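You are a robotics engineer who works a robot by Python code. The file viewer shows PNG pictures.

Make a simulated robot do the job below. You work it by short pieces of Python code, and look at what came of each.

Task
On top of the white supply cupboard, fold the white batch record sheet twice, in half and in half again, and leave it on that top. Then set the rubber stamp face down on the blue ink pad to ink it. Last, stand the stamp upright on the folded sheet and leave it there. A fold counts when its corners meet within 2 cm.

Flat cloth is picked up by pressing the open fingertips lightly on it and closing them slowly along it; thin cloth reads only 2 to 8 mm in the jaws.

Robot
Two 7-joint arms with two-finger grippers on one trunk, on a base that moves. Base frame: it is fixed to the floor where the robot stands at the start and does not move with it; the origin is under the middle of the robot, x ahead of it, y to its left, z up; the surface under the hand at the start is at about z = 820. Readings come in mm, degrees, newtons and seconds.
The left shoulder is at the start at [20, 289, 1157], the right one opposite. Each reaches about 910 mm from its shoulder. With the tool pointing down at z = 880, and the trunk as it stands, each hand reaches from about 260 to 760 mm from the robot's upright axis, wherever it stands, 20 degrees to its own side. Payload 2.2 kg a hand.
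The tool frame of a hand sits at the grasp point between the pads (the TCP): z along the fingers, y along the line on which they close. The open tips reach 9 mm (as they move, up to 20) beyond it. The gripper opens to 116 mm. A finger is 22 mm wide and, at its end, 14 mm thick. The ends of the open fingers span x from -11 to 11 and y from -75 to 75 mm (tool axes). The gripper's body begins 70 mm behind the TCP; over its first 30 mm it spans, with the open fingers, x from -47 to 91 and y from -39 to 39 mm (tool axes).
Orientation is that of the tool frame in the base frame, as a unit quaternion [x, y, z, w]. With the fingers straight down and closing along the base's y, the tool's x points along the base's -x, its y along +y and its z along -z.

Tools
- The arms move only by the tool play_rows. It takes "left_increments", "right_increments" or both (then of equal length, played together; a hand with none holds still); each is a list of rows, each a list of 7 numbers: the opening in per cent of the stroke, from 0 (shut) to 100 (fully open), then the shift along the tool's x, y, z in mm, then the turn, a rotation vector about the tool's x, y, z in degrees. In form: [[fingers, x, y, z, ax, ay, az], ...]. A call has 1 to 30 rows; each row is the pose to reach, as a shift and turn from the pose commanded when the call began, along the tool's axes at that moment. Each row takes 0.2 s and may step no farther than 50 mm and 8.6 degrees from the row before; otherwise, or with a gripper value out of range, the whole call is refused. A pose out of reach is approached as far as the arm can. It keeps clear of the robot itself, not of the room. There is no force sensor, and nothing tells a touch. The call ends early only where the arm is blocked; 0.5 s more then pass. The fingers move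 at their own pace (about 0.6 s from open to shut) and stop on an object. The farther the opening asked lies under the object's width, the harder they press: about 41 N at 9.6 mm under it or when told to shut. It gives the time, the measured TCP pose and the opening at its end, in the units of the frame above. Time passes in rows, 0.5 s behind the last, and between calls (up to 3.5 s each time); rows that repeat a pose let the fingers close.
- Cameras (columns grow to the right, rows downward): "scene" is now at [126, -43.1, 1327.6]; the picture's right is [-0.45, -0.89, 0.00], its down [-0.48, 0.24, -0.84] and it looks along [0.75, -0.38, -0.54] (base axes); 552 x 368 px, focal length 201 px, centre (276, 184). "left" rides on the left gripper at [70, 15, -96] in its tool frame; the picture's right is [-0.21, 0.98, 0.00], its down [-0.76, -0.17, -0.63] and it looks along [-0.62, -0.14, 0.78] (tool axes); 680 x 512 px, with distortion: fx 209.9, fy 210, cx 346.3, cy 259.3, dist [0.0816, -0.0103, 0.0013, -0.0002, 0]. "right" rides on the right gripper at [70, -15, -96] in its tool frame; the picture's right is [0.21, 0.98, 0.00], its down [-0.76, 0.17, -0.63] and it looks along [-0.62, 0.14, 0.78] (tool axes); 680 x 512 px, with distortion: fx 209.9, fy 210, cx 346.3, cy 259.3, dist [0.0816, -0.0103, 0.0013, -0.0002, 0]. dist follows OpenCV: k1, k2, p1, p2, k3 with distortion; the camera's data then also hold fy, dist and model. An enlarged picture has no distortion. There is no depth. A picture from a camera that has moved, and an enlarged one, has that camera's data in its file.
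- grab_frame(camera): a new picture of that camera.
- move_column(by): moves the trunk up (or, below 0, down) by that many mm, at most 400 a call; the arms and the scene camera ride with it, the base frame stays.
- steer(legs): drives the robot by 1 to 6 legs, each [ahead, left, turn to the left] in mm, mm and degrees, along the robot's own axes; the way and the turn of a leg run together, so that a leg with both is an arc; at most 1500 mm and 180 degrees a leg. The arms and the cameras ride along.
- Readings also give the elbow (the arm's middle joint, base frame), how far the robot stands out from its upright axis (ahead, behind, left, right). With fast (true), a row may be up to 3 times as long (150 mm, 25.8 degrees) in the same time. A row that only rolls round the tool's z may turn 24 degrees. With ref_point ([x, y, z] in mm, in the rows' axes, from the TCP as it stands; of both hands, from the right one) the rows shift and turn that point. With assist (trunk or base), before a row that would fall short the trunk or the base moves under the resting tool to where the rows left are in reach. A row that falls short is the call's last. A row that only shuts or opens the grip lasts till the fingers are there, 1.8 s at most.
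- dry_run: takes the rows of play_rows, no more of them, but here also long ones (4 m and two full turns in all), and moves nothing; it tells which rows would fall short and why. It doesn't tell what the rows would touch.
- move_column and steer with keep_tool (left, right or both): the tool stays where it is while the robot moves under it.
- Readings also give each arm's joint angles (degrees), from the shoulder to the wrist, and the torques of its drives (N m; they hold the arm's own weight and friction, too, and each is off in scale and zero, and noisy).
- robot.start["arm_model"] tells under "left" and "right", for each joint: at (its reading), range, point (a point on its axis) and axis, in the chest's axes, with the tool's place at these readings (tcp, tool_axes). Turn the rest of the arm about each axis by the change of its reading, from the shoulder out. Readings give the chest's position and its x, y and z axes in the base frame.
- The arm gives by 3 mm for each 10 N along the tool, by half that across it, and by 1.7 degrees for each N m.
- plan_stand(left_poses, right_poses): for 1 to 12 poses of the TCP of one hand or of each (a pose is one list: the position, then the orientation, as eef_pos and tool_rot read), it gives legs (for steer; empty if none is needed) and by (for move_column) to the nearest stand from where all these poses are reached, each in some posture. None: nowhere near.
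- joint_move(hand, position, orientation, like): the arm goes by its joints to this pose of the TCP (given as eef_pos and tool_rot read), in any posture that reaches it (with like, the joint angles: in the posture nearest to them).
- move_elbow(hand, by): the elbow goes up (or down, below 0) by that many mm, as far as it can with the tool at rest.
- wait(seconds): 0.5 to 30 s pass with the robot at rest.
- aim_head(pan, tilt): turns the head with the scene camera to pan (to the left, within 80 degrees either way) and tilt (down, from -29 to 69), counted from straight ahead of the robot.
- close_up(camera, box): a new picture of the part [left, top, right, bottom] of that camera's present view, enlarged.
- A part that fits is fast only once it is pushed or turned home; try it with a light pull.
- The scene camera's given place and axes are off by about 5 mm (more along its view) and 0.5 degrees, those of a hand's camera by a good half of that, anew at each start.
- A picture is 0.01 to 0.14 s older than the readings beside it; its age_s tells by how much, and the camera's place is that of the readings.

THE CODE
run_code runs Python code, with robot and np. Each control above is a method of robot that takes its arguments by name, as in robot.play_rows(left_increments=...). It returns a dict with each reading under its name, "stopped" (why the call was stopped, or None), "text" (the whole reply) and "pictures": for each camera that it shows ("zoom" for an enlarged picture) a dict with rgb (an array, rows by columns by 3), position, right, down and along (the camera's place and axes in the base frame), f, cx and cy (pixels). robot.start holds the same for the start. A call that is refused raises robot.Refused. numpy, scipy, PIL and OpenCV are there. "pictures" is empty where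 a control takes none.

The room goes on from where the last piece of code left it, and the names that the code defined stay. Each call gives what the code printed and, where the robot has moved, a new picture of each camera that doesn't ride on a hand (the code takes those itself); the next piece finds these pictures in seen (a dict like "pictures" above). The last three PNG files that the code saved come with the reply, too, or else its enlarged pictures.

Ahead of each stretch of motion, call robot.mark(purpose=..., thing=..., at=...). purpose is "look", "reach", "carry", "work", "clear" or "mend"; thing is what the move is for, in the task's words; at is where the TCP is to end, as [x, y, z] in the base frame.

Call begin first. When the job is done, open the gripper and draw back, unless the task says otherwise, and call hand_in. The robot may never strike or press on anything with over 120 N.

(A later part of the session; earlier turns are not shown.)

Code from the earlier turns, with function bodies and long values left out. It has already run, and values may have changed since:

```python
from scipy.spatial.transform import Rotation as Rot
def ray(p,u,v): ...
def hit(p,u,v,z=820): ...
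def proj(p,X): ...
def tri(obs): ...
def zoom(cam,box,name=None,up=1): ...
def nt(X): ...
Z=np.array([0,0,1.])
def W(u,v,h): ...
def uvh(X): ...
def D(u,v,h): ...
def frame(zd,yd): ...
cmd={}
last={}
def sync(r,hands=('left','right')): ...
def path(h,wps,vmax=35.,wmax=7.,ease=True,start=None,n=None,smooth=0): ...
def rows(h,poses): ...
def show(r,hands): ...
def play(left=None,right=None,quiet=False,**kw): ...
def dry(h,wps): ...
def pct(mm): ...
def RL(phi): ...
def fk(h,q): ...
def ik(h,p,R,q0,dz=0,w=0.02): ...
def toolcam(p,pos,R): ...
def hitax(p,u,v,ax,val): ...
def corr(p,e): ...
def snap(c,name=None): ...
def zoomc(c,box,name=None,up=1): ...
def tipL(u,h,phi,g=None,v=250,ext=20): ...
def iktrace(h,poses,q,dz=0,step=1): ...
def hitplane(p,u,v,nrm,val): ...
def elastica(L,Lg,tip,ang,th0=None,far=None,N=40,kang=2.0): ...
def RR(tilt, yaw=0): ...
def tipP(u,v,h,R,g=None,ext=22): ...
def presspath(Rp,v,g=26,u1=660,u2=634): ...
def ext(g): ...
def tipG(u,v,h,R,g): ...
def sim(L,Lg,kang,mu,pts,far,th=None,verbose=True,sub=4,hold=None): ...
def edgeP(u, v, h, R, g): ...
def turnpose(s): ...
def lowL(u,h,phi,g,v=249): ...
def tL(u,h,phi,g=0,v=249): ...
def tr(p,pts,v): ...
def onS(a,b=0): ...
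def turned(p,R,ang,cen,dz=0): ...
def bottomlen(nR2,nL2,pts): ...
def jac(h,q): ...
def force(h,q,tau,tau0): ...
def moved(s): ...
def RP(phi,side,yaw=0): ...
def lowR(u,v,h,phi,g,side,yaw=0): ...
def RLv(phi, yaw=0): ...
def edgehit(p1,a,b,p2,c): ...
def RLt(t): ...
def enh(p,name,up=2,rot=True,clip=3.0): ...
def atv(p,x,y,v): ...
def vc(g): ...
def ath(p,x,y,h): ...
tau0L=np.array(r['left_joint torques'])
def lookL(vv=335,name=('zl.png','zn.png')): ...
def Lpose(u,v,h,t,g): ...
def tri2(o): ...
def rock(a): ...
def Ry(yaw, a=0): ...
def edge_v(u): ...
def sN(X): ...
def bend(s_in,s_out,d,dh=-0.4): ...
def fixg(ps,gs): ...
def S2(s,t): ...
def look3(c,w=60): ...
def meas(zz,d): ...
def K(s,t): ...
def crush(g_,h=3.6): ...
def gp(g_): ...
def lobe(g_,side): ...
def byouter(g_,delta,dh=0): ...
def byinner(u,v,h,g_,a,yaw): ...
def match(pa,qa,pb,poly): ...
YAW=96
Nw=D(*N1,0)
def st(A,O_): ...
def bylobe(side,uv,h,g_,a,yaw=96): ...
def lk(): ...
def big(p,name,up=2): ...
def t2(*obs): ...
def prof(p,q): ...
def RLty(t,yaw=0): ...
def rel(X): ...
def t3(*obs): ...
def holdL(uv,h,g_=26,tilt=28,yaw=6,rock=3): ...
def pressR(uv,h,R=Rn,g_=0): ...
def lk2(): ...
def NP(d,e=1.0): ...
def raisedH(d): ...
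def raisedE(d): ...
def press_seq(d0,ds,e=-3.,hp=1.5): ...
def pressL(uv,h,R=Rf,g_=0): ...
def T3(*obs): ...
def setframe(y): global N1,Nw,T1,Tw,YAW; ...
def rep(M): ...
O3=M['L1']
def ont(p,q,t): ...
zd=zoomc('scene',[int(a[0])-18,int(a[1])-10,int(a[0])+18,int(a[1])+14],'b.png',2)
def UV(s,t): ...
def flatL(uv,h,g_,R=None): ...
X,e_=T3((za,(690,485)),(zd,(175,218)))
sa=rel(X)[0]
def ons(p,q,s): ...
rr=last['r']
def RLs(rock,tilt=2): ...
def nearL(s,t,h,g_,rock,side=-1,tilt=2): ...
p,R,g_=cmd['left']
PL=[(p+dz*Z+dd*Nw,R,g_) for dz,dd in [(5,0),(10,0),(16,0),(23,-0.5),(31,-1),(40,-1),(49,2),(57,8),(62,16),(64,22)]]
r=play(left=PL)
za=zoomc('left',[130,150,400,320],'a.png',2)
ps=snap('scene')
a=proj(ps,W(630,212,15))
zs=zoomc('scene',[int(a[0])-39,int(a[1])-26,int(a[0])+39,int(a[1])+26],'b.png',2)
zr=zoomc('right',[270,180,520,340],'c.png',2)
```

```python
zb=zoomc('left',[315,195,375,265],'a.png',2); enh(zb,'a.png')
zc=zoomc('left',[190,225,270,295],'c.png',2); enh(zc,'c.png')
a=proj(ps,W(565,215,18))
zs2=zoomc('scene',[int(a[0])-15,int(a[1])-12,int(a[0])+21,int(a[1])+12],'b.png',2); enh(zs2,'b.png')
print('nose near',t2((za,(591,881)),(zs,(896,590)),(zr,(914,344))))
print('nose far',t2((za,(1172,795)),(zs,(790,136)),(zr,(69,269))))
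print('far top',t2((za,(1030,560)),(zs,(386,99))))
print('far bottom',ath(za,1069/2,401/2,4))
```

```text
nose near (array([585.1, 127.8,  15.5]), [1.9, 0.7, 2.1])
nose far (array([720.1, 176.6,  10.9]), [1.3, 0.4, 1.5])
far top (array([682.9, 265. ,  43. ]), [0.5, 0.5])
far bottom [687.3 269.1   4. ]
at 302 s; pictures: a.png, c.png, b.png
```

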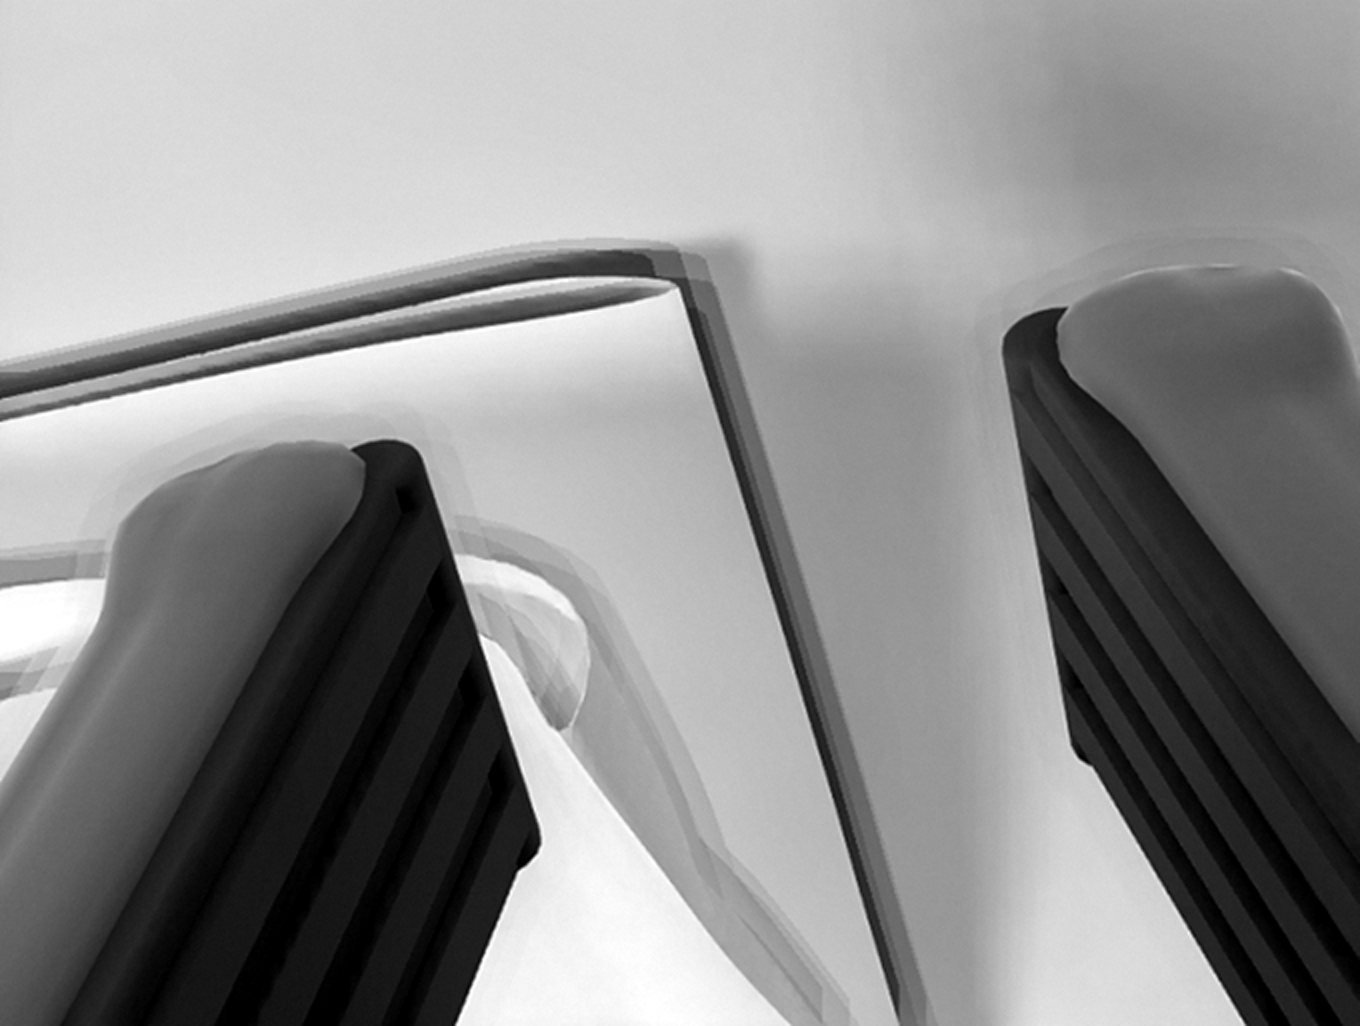

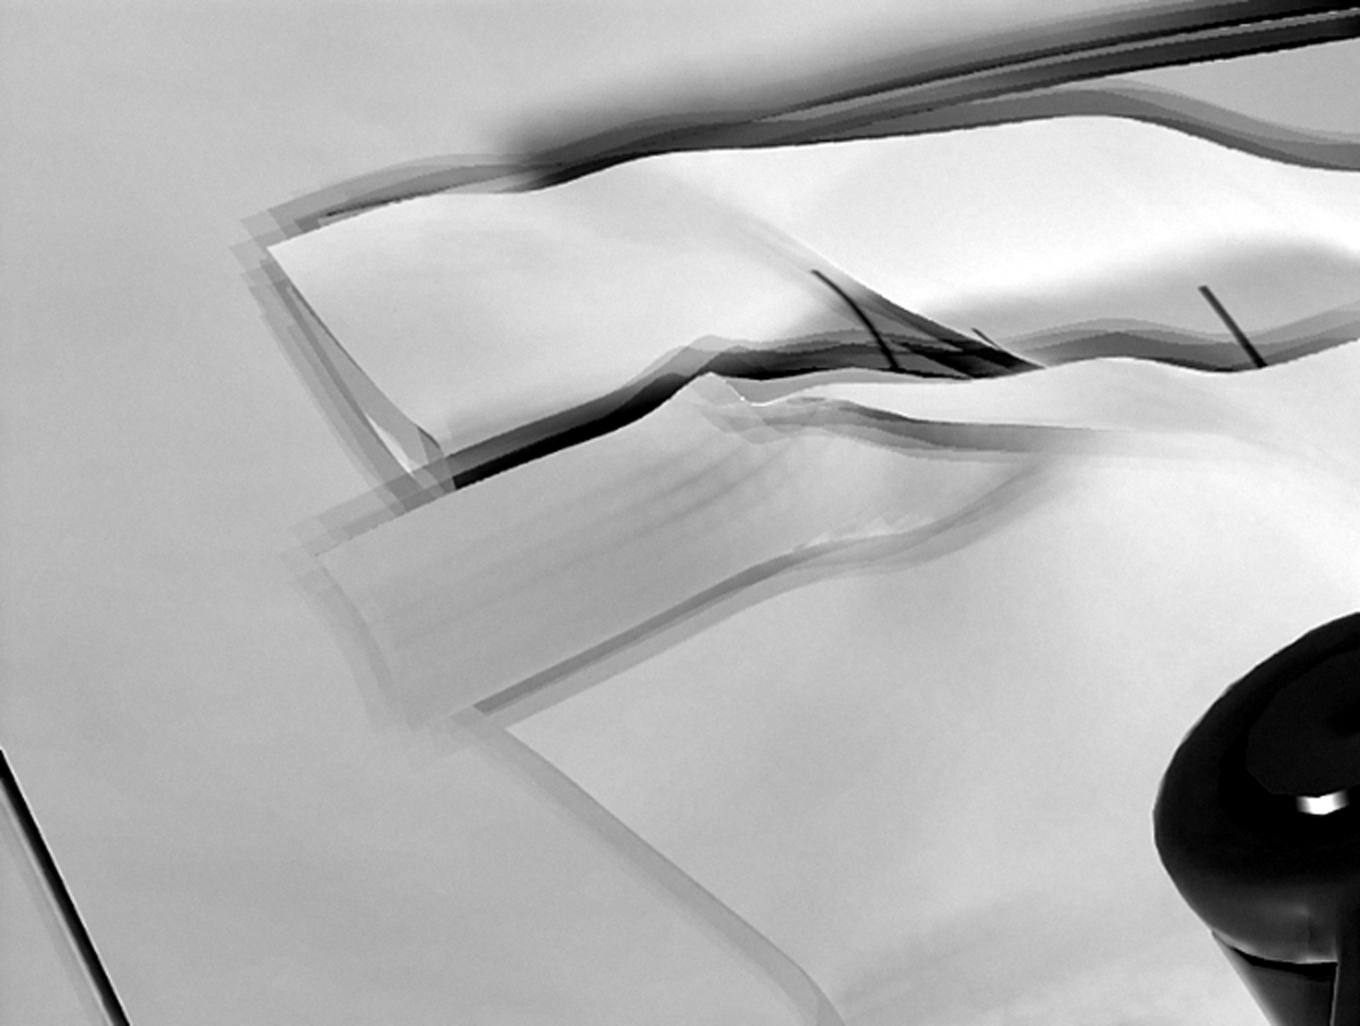

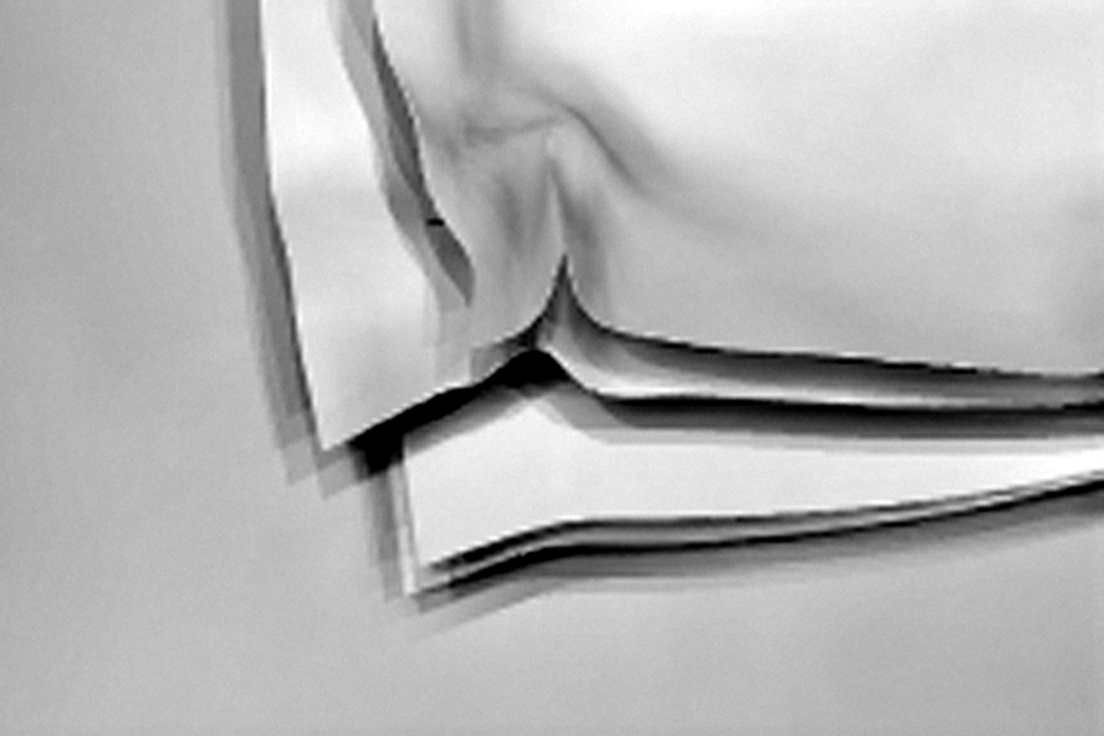

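```python
M=dict(L1=hit(zs2,409/2,598/2,816+2.2),L2=hit(zs2,421/2,568/2,816+6.5),L3=T3((zc,(268,247)),(zs2,(323,452)))[0],L4=T3((zc,(316,556)),(zs2,(473,350)))[0],
   ap4=T3((zc,(413,728)),(zs2,(565,258)))[0],ap3=hit(zs2,537/2,346/2,816+24),nose=W(585.1,127.8,15.5),nosefar=W(720.1,176.6,10.9),farbot=W(687.3,269.1,4),fartop=W(682.9,265,43))
d=uvh(M['farbot'])-uvh(M['L1']); y=np.degrees(np.arctan2(d[1],d[0])); print(y); setframe(round(y)+90); rep(M)
O3=M['L1']; O=uvh(O3)[:2]
```

```text
20.06326731730444
L1 [548.6 218.4   2.2] s,t,dh [0. 0. 0.]
L2 [549.4 217.1   6.5] s,t,dh [-1.5  0.3  4.3]
L3 [556.  227.6  14.2] s,t,dh [ 6.  10.1 12. ]
L4 [561.1 213.   27.6] s,t,dh [-9.4 10.  25.4]
ap4 [568.4 205.3  34.7] s,t,dh [-19.1  14.1  32.5]
ap3 [564.9 208.3  24. ] s,t,dh [-15.1  11.9  21.8]
nose [585.1 127.8  15.5] s,t,dh [-97.7   3.3  13.3]
nosefar [720.1 176.6  10.9] s,t,dh [-98.  146.9   8.7]
farbot [687.3 269.1   4. ] s,t,dh [  0.2 147.7   1.8]
fartop [682.9 265.   43. ] s,t,dh [ -2.2 142.2  40.8]
{'L1L2': 4.6, 'L1L3': 16.8, 'L1L4': 28.9, 'L2L3': 14.6, 'L2L4': 24.5, 'L3L4': 20.5}
at 302 s; pictures: none, as the robot has not moved
```

```python
Rf=RLty(0,YAW-90)
def F(s,t,h,g_=0): return flatL(UV(s,t),h,g_,Rf)
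Rg=RR(30,6.5+45); SK=W(702,-19.5,58)
PR=path('right',[(SK-95*Rg.apply([0,0,1])+D(0,0,8),Rg,55)],vmax=22,wmax=7)
PL=path('left',[F(-25,105,66,8),F(-93,22,40,0),F(-93,11,30,0)],vmax=24,smooth=1)
n=max(len(PL),len(PR)); print(len(PL),len(PR))
PL=[cmd['left']]*2+PL
PL+=[F(-93,11,h) for h in (17,6,-2.5,-2.5)]
n=max(len(PL),len(PR)); PR+=[PR[-1]]*(n-len(PR))
print(robot.dry_run(left_increments=rows('left',PL),right_increments=rows('right',PR))['text'])
qL=np.array(last['r']['left_joint angles']); q=iktrace('left',[PL[-1],F(-93,141,0)],qL)
```

```text
10 10
every row is in reach
0 [112.   -5.   38.3  87.2 -53.3 -43.2  -9.3] 0.0 [ 424.3  369.2 1269.9]
1 [100.2  -3.2  41.6  56.4 -49.2 -58.6 -31.4] 0.0 [ 439.6  381.7 1198.1]
at 302 s; pictures: scene
```

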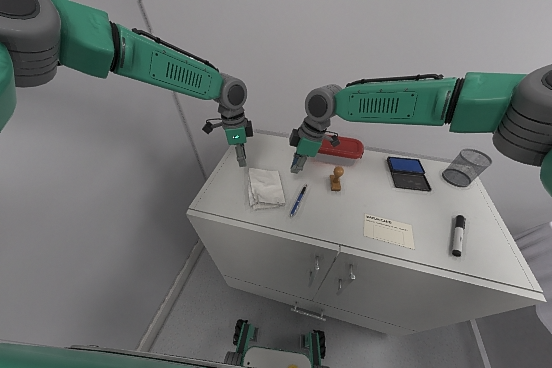

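```python
robot.mark(purpose='work',thing='batch record sheet',at=[float(x) for x in PL[-1][0]])
r=play(left=PL,right=PR)
za=zoomc('left',[280,150,560,300],'a.png',2)
ps=snap('scene'); a=proj(ps,W(615,190,15))
zs=zoomc('scene',[int(a[0])-39,int(a[1])-26,int(a[0])+39,int(a[1])+26],'b.png',2); enh(zs,'b.png')
pr=snap('right','c.png')
```

```text
left uvh [592.1 132.7  23.6] err [ 0.4 -3.6  9.3] rot err 0.4 gap 0.0 elbow nt [ 426.5  368.8 1276.8] q [111.9, -4.8, 39.1, 87.5, -54.4, -43.7, -7.9] tau [13.59, 0.75, -0.8, -1.7, -0.25, 0.59, -0.41]
right uvh [672.7 -55.9 147.6] err [ 0.2  0.7 -0.7] rot err 0.3 gap 61.7 elbow nt [ 470.1 -375.  1265.5] q [112.4, 40.1, 57.0, 107.6, -88.6, -39.2, 19.4] tau [21.58, -1.51, 9.55, -2.23, -0.27, 0.83, 0.11]
chest [125.8, 25.9, 1165.8] stopped None
at 306 s; pictures: scene, a.png, b.png, c.png
```

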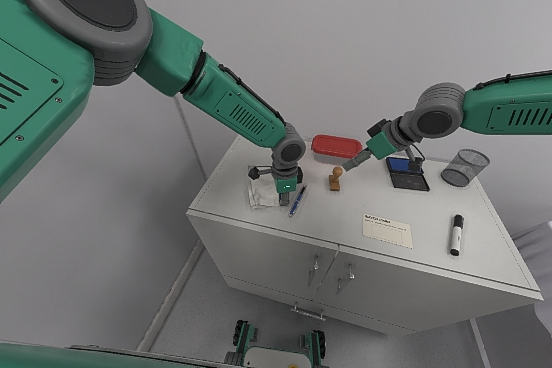

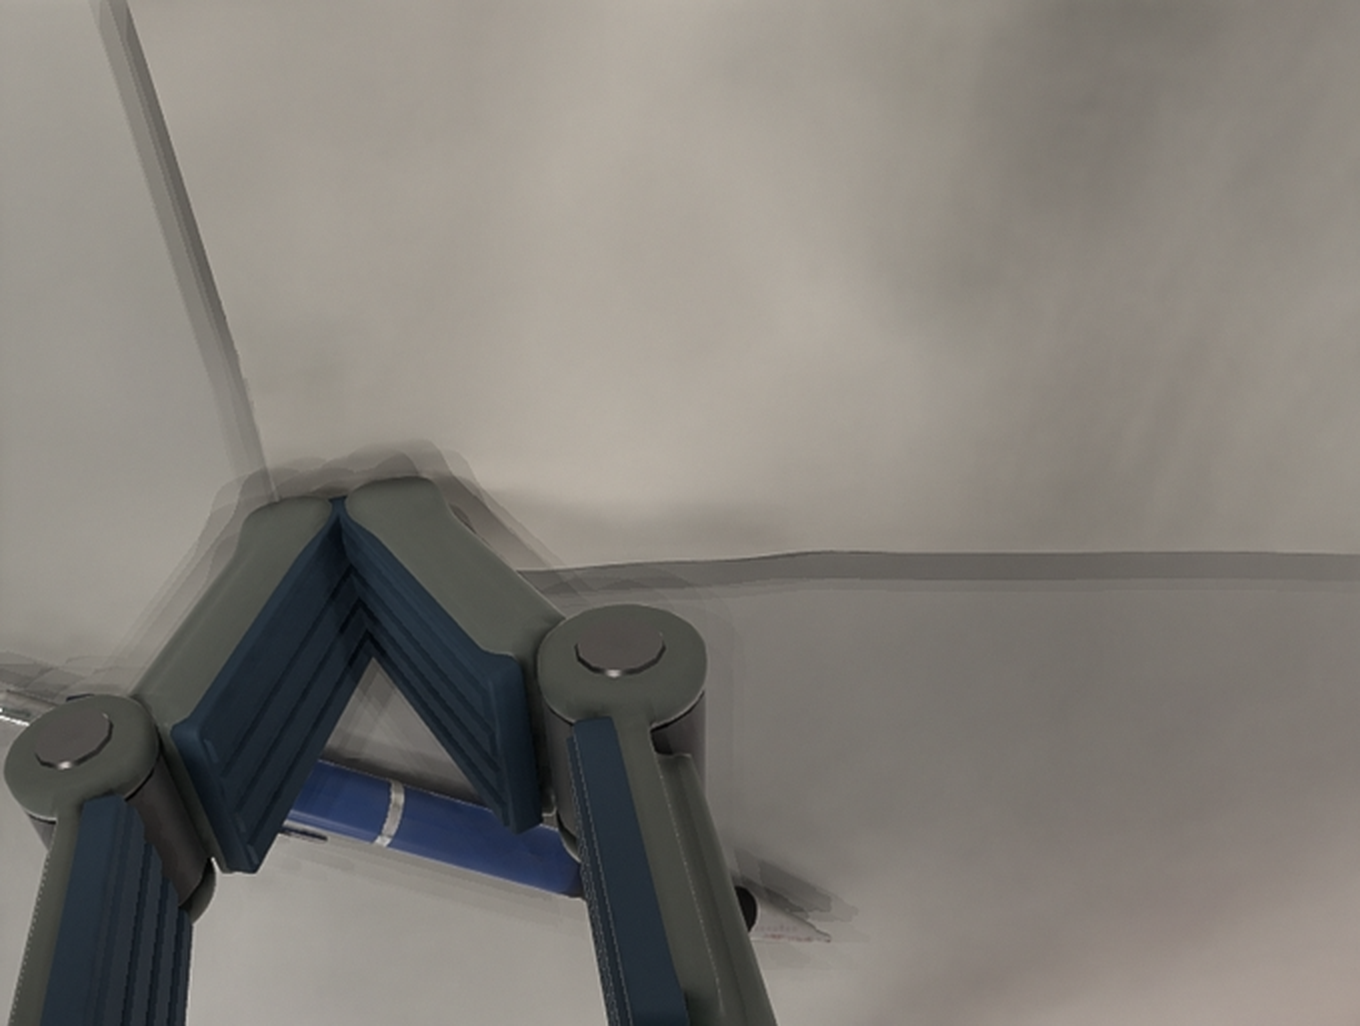

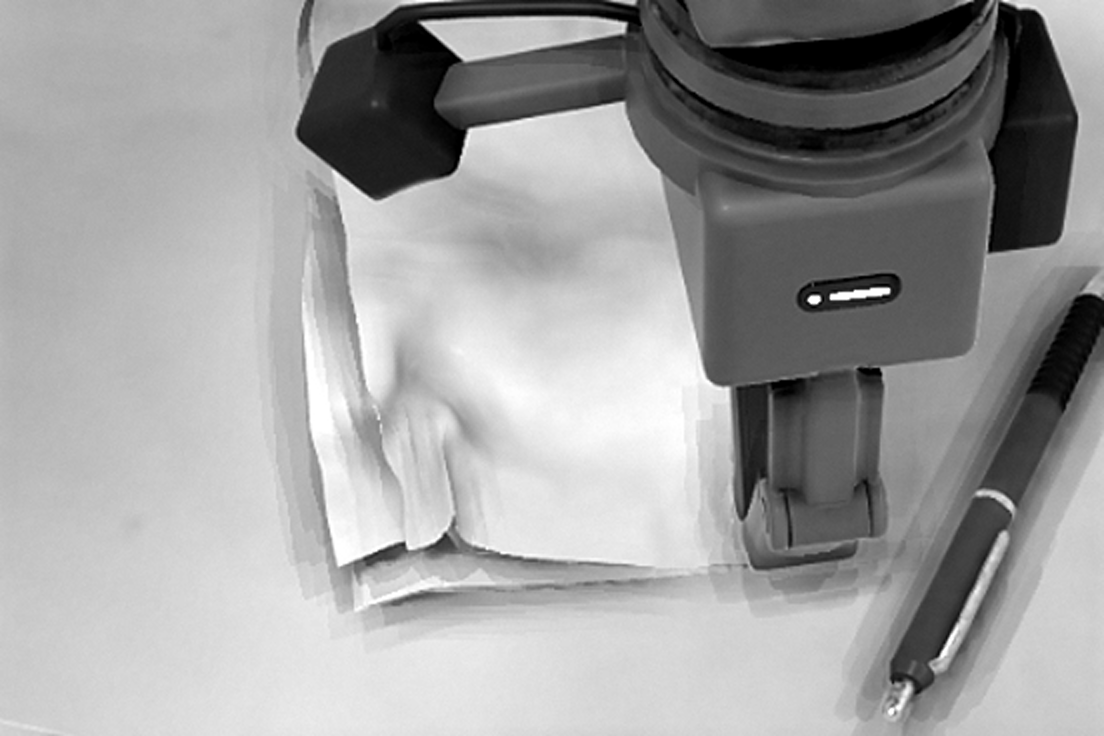

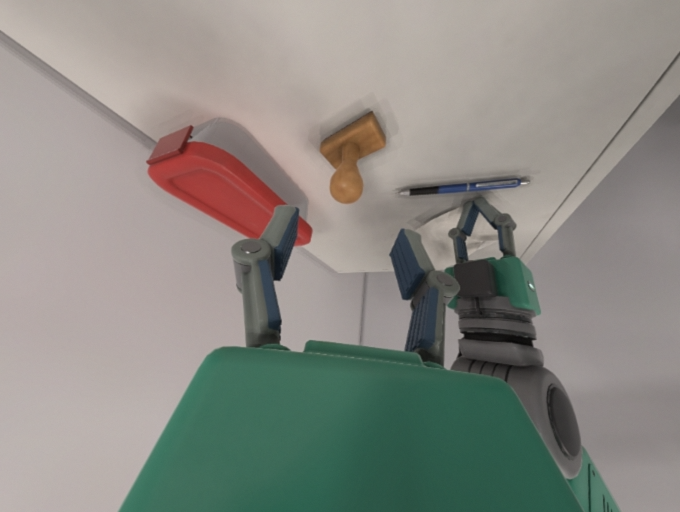

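```python
def stepsL(p0,pts,H=29,hp=-2.5):
    out=[]; a=np.array(p0,float)
    for b in pts:
        b=np.array(b,float)
        out+=[F(*a,15),F(*(a+(b-a)*.15),H),F(*(a+(b-a)*.9),H),F(*b,14),F(*b,hp+2),F(*b,hp)]; a=b
    return out
PL=stepsL((-93,11),[(-91.5,33),(-91.5,55),(-91.5,77)])
r=play(left=PL)
za=zoomc('left',[150,130,560,320],'a.png',2)
pr=snap('right'); zr=zoomc('right',[385,170,535,280],'c.png',2)
```

```text
left uvh [651.9 157.3  23.8] err [-1.3 -3.   9.5] rot err 0.5 gap 0.0 elbow nt [ 431.5  383.8 1252.7] q [106.8, -2.6, 40.0, 74.8, -52.1, -50.2, -18.8] tau [16.56, -0.12, 0.09, -3.48, -0.16, 0.9, -0.29]
chest [126.5, 26.5, 1166.4] stopped None
at 310 s; pictures: scene, a.png, c.png
```

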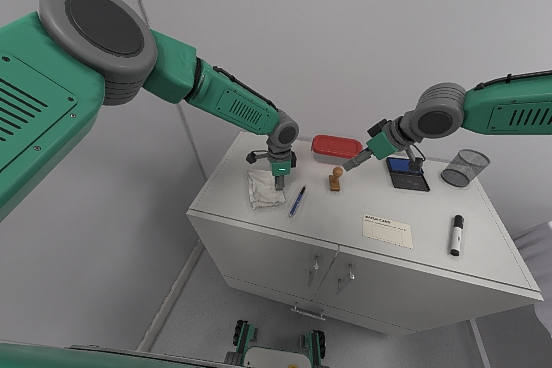

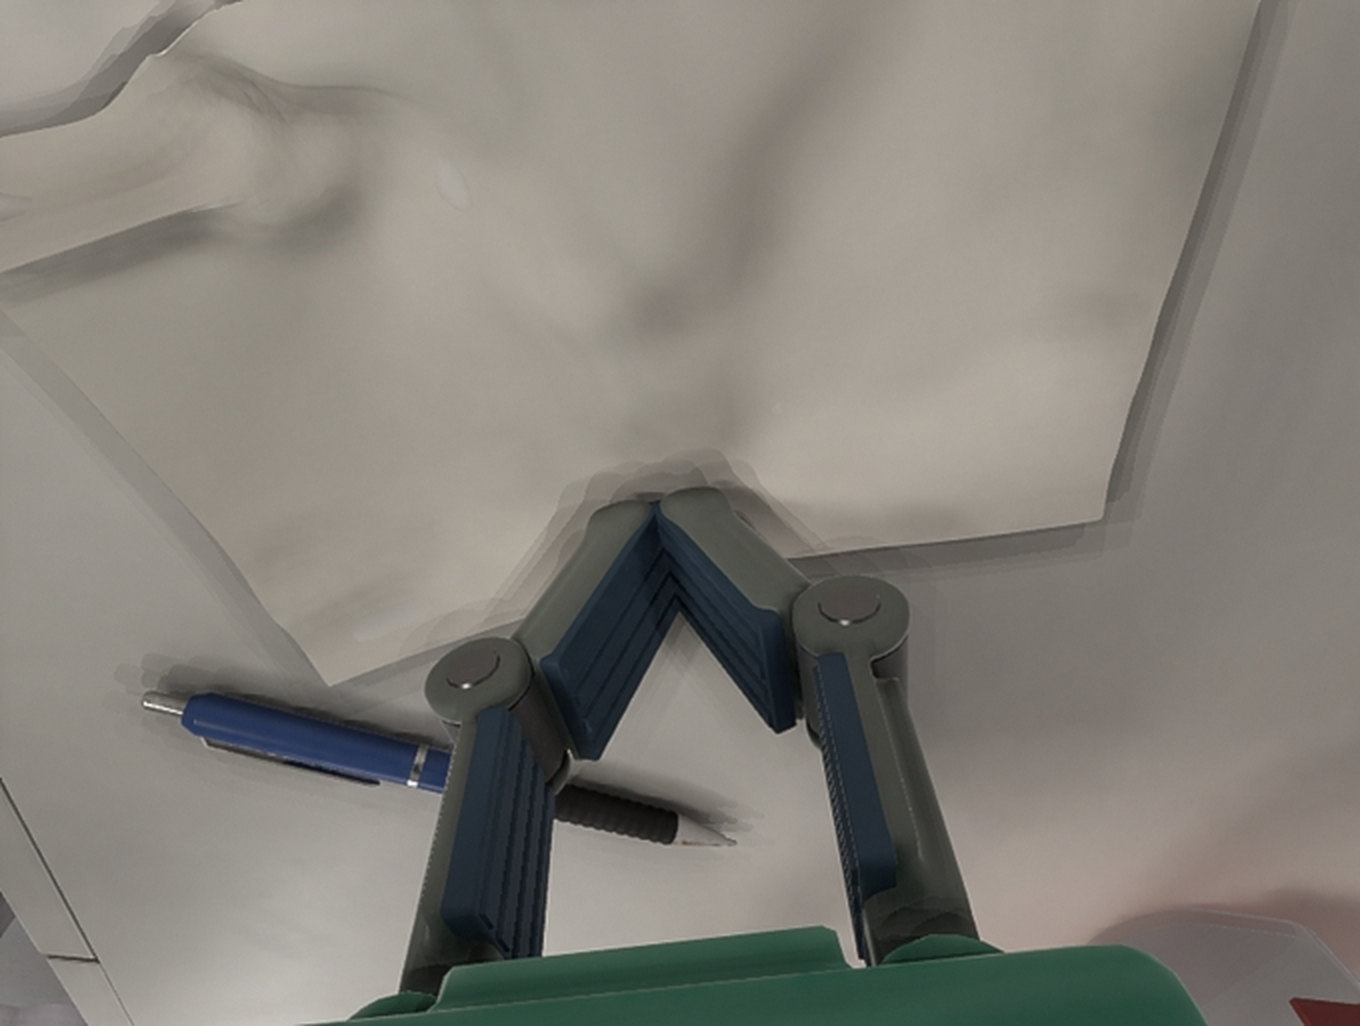

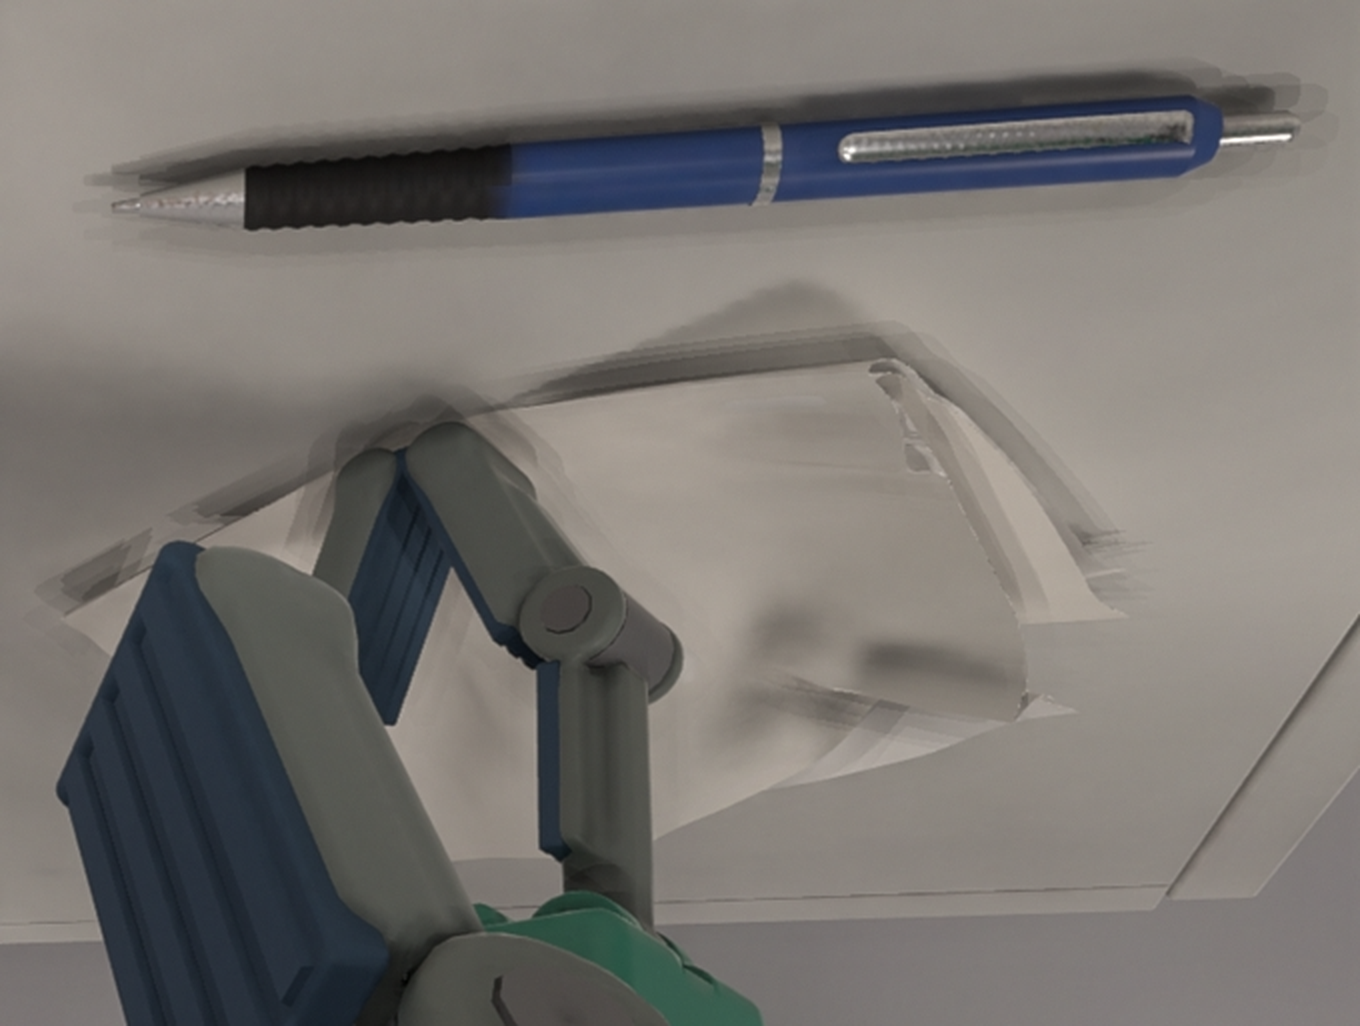

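```python
X,e_=T3((za,(1104,518)),(zr,(64,617))); print('nose far',rel(X),e_)
X,e_=T3((za,(329,686)),(zr,(870,368))); print('nose near',rel(X),e_)
print(rel(hit(za,800/2,557/2,816+6)))
```

```text
nose far [-96.4 150.4  11.4] [0.5, 0.5]
nose near [-100.4    9.5   17.6] [0.8, 0.8]
[-97.8 101.2   6. ]
at 310 s; pictures: none, as the robot has not moved
```

```python
PL=stepsL((-91.5,77),[(-91,100),(-90.5,122),(-90,144)])+stepsL((-90,144),[(-68,145)],H=35)
PL+=[F(-68,145,15),F(-66,145,33),F(-55,144,50),F(-38,143,60),F(-28,143,62)]
r=play(left=PL)
za=zoomc('left',[140,130,430,300],'a.png',2)
ps=snap('scene'); a=proj(ps,W(630,212,15))
zs=zoomc('scene',[int(a[0])-39,int(a[1])-26,int(a[0])+39,int(a[1])+26],'b.png',2); enh(zs,'b.png')
zr=zoomc('right',[385,170,535,280],'c.png',2)
```

```text
left uvh [692.3 238.9  77.4] err [-1.2 -3.6 -1.4] rot err 0.4 gap 0.0 elbow nt [ 421.9  445.7 1271.8] q [109.9, 7.4, 42.0, 73.2, -52.0, -57.0, -28.7] tau [29.76, 0.41, 3.01, -6.35, 0.11, -0.06, -0.3]
chest [130.3, 25.2, 1167.2] stopped None
at 316 s; pictures: scene, a.png, b.png, c.png
```

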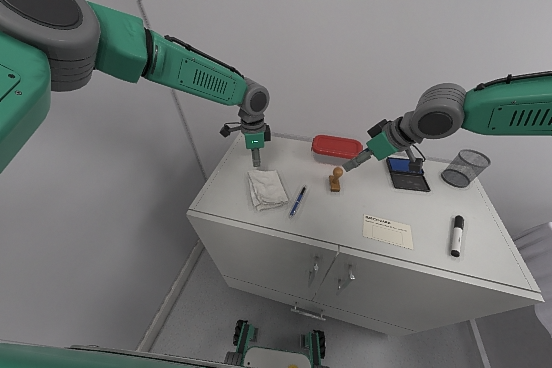

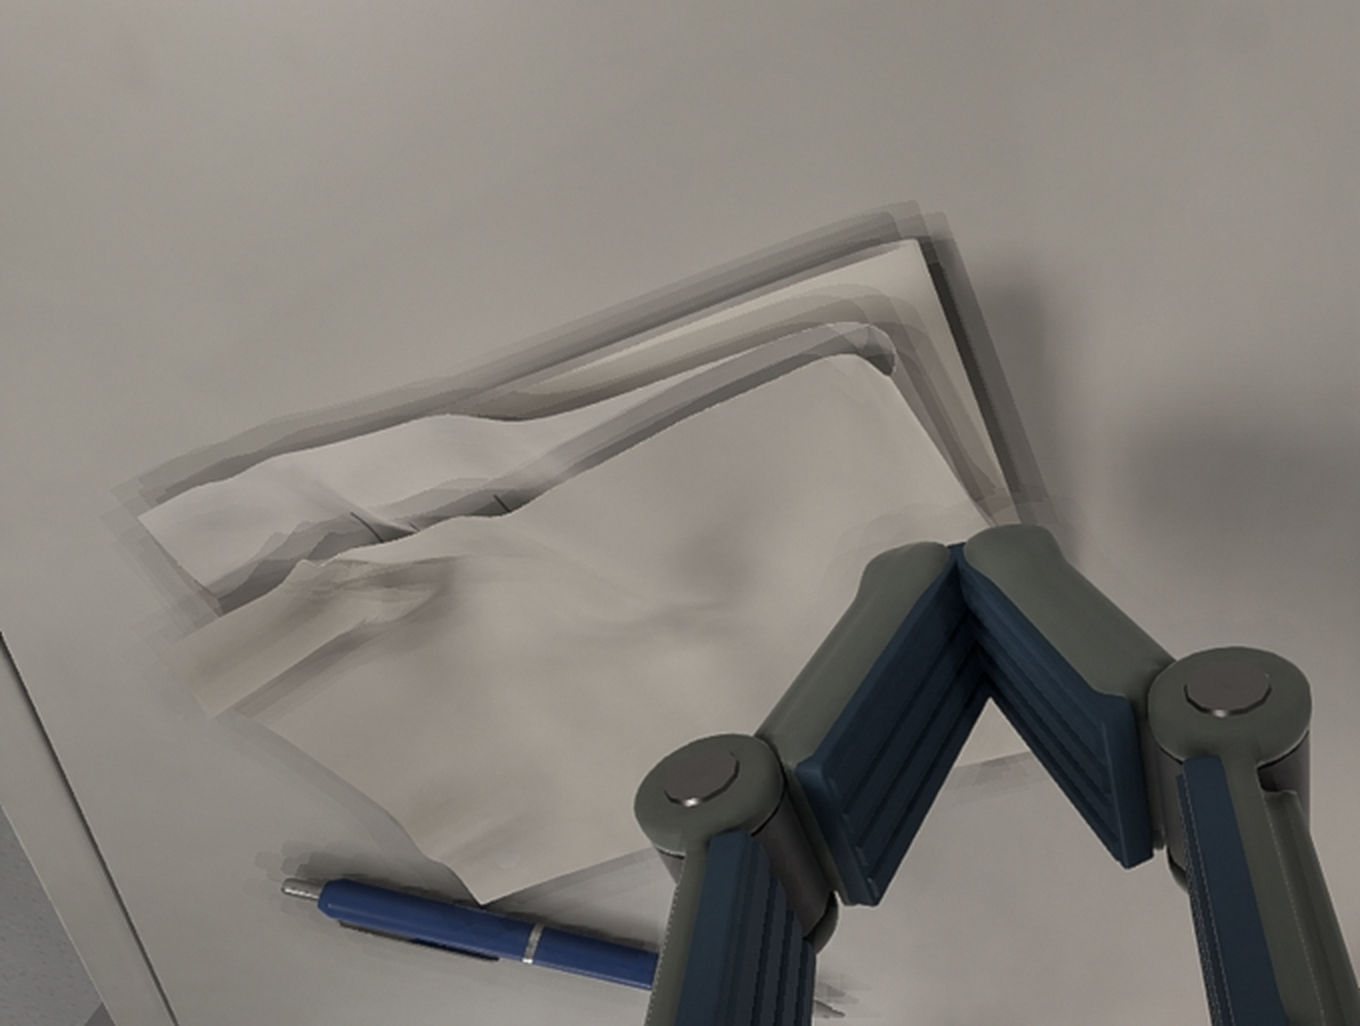

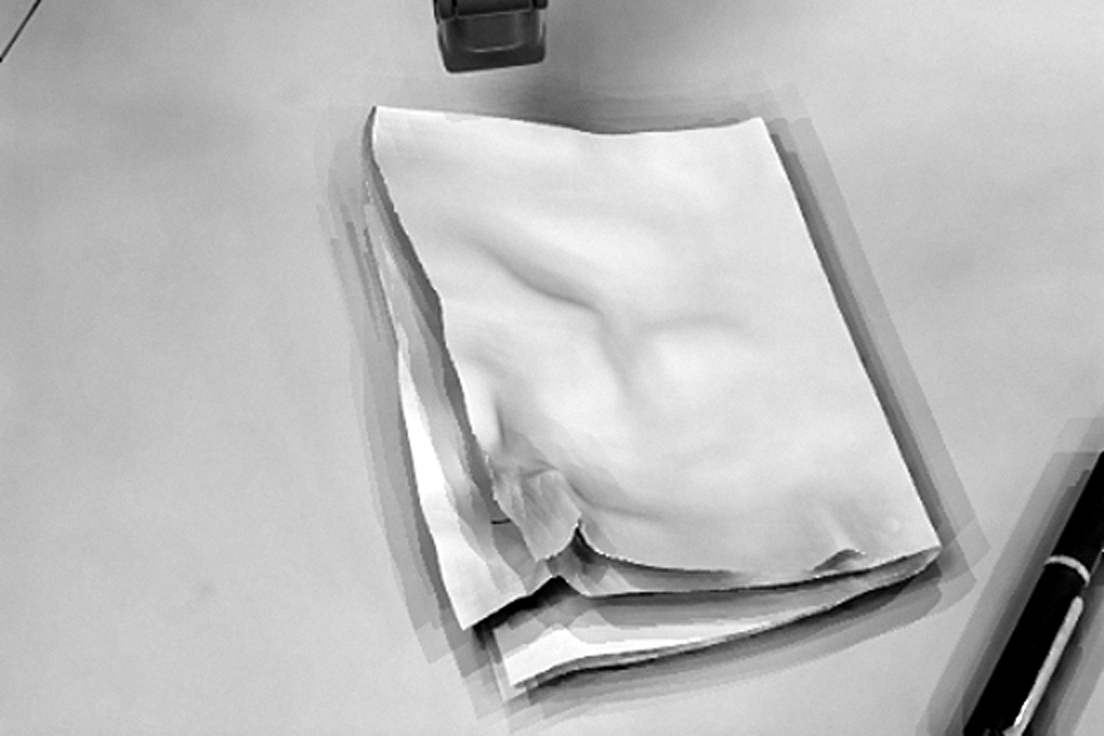

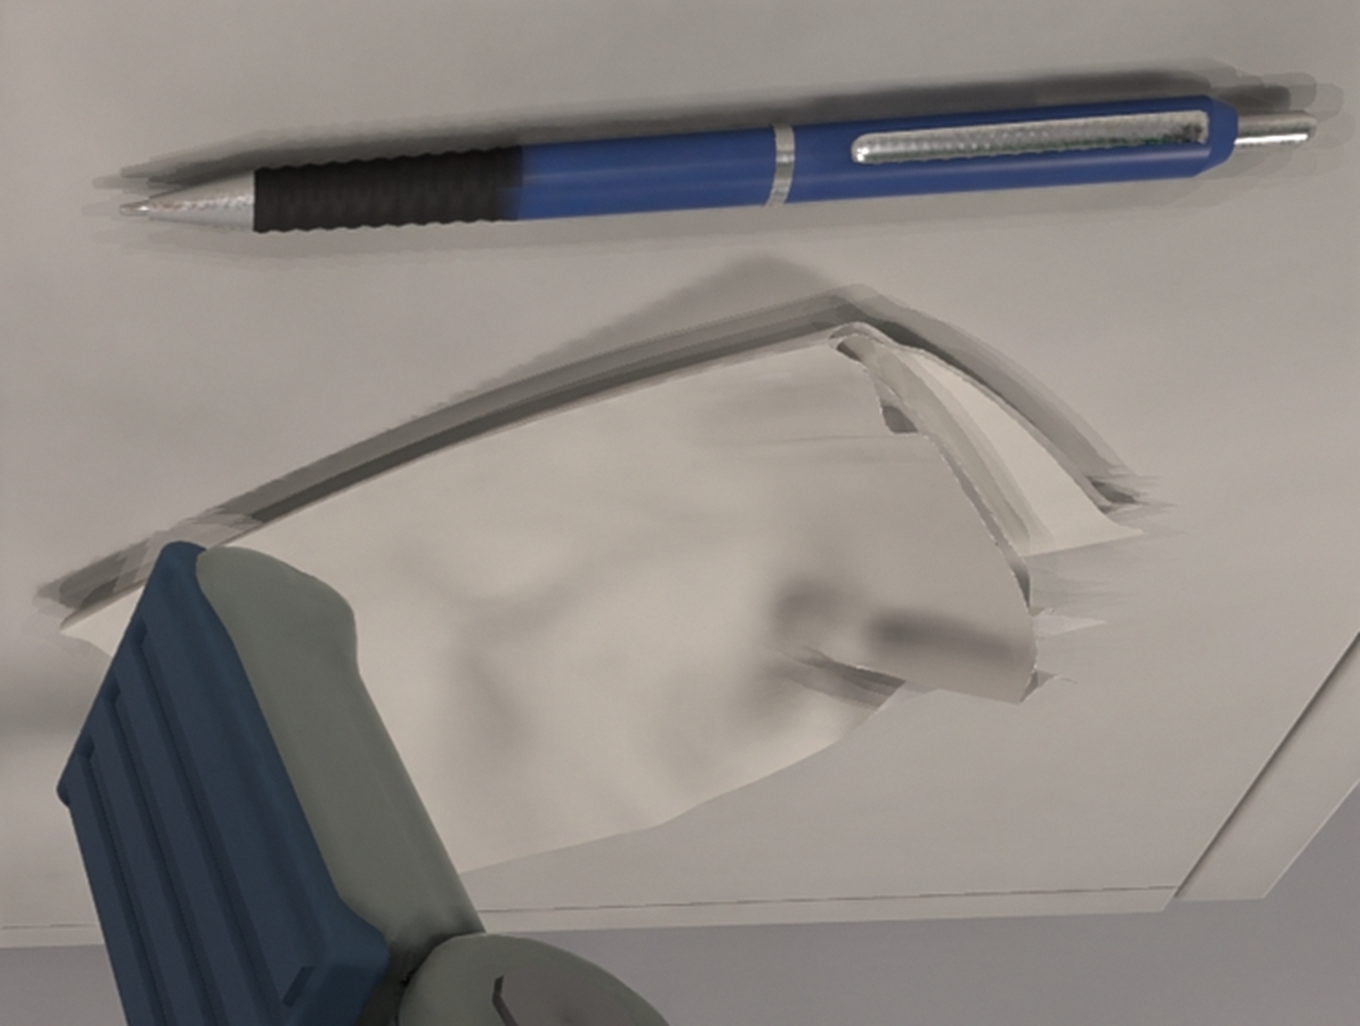

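```python
pts=dict(L1=[(zs,(505,701)),(zr,(1138,503))],L2=[(zs,(514,686)),(zr,(1145,533))],L3=[(za,(139,517)),(zs,(464,629)),(zr,(1106,622))],L4=[(za,(162,652)),(zs,(535,561)),(zr,(1077,680))],
 ap4=[(za,(212,720)),(zs,(580,522)),(zr,(1022,703))],nose=[(za,(482,905)),(zs,(941,547)),(zr,(832,342))],nosefar=[(zs,(762,118)),(zr,(60,629))],fartop=[(za,(892,375)),(zs,(376,107))])
M={}
for n,o in pts.items(): M[n],e_=T3(*o); print(n,e_)
M['farbot']=hit(za,915/2,240/2,816+5)
d=uvh(M['farbot'])-uvh(M['L1']); y=np.degrees(np.arctan2(d[1],d[0])); print(y); setframe(round(y)+90); rep(M)
O3=M['L1']; O=uvh(O3)[:2]
for q in [(850,352),(780,372),(650,440),(510,512),(470,516),(330,563),(303,561)]: print('L4 edge',ons(za,q,-3))
for q in [(850,322),(700,368),(520,420),(450,413),(270,458)]: print('L3 edge',ons(za,q,6))
```

```text
L1 [1.0, 1.0]
L2 [1.3, 1.3]
L3 [0.6, 1.2, 1.4]
L4 [0.7, 1.2, 1.0]
ap4 [1.1, 2.1, 1.6]
nose [0.7, 1.3, 0.9]
nosefar [0.9, 0.9]
fartop [0.8, 0.8]
27.067150551938454
L1 [551.9 205.3   0.3] s,t,dh [0. 0. 0.]
L2 [551.9 203.    7. ] s,t,dh [-2.1 -1.   6.7]
L3 [556.9 213.8  17.7] s,t,dh [ 5.2  8.3 17.3]
L4 [564.8 199.1  34.4] s,t,dh [-11.4   8.7  34.1]
ap4 [573.1 191.1  40.5] s,t,dh [-22.3  12.5  40.2]
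nose [598.1 118.9  16.4] s,t,dh [-98.    1.9  16.1]
nosefar [727.1 183.4   9. ] s,t,dh [-99.1 146.1   8.7]
fartop [679.5 265.1  42.3] s,t,dh [ -4.7 140.9  42. ]
farbot [680.9 271.3   5. ] s,t,dh [  0.2 144.9   4.7]
{'L1L2': 7.1, 'L1L3': 19.9, 'L1L4': 37.0, 'L2L3': 16.0, 'L2L4': 30.6, 'L3L4': 23.6}
L4 edge [ -3.  135.6  35.9]
L4 edge [ -3.  125.1  33.9]
L4 edge [ -3.  107.3  42.9]
L4 edge [-3.  88.8 51.7]
L4 edge [-3. 81. 48.]
L4 edge [-3.  57.4 47.4]
L4 edge [-3.  49.8 42.7]
L3 edge [  6.  141.2  55.4]
L3 edge [  6.  121.6  52.2]
L3 edge [ 6.  94.4 46.5]
L3 edge [ 6.  76.2 30.1]
L3 edge [ 6.  34.7 15.9]
at 316 s; pictures: none, as the robot has not moved
```

```python
Rf=RLty(4,YAW-90)
PL=path('left',[F(-20,84,64,42)],vmax=20,wmax=5)
PL+=path('left',[F(-20,76,50,42),F(-16,75,22,42),F(-14,75,4.5,42)],vmax=10,start=PL[-1])
robot.mark(purpose='work',thing='batch record sheet',at=[float(x) for x in PL[-1][0]])
r=play(left=PL)
def lk3():
    pl=snap('left'); a=proj(pl,W(*UV(15,-12),5)); b=proj(pl,W(*UV(10,165),5)); c=proj(pl,W(*UV(-35,0),25))
    za=zoomc('left',[max(0,int(a[0])-8),max(0,int(min(a[1],b[1]))-15),min(679,int(b[0])+8),int(c[1])+15],'a.png',2)
    ps=snap('scene'); a=proj(ps,W(*UV(-30,55),15))
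    zs=zoomc('scene',[int(a[0])-36,int(a[1])-26,int(a[0])+36,int(a[1])+22],'b.png',2); enh(zs,'b.png')
    zr=zoomc('right',[385,170,535,280],'c.png',2)
    return za,zs,zr
za,zs,zr=lk3()
```

```text
left uvh [624.9 226.2  25.9] err [-0.5 -3.5  1.1] rot err 0.2 gap 47.0 elbow nt [ 410.9  448.5 1282.9] q [112.8, 7.8, 35.7, 90.7, -56.1, -39.7, -11.3] tau [24.21, 0.03, 1.92, -4.1, -0.04, 0.15, -0.23]
chest [129.2, 24.2, 1165.3] stopped None
at 319 s; pictures: scene, a.png, b.png, c.png
```

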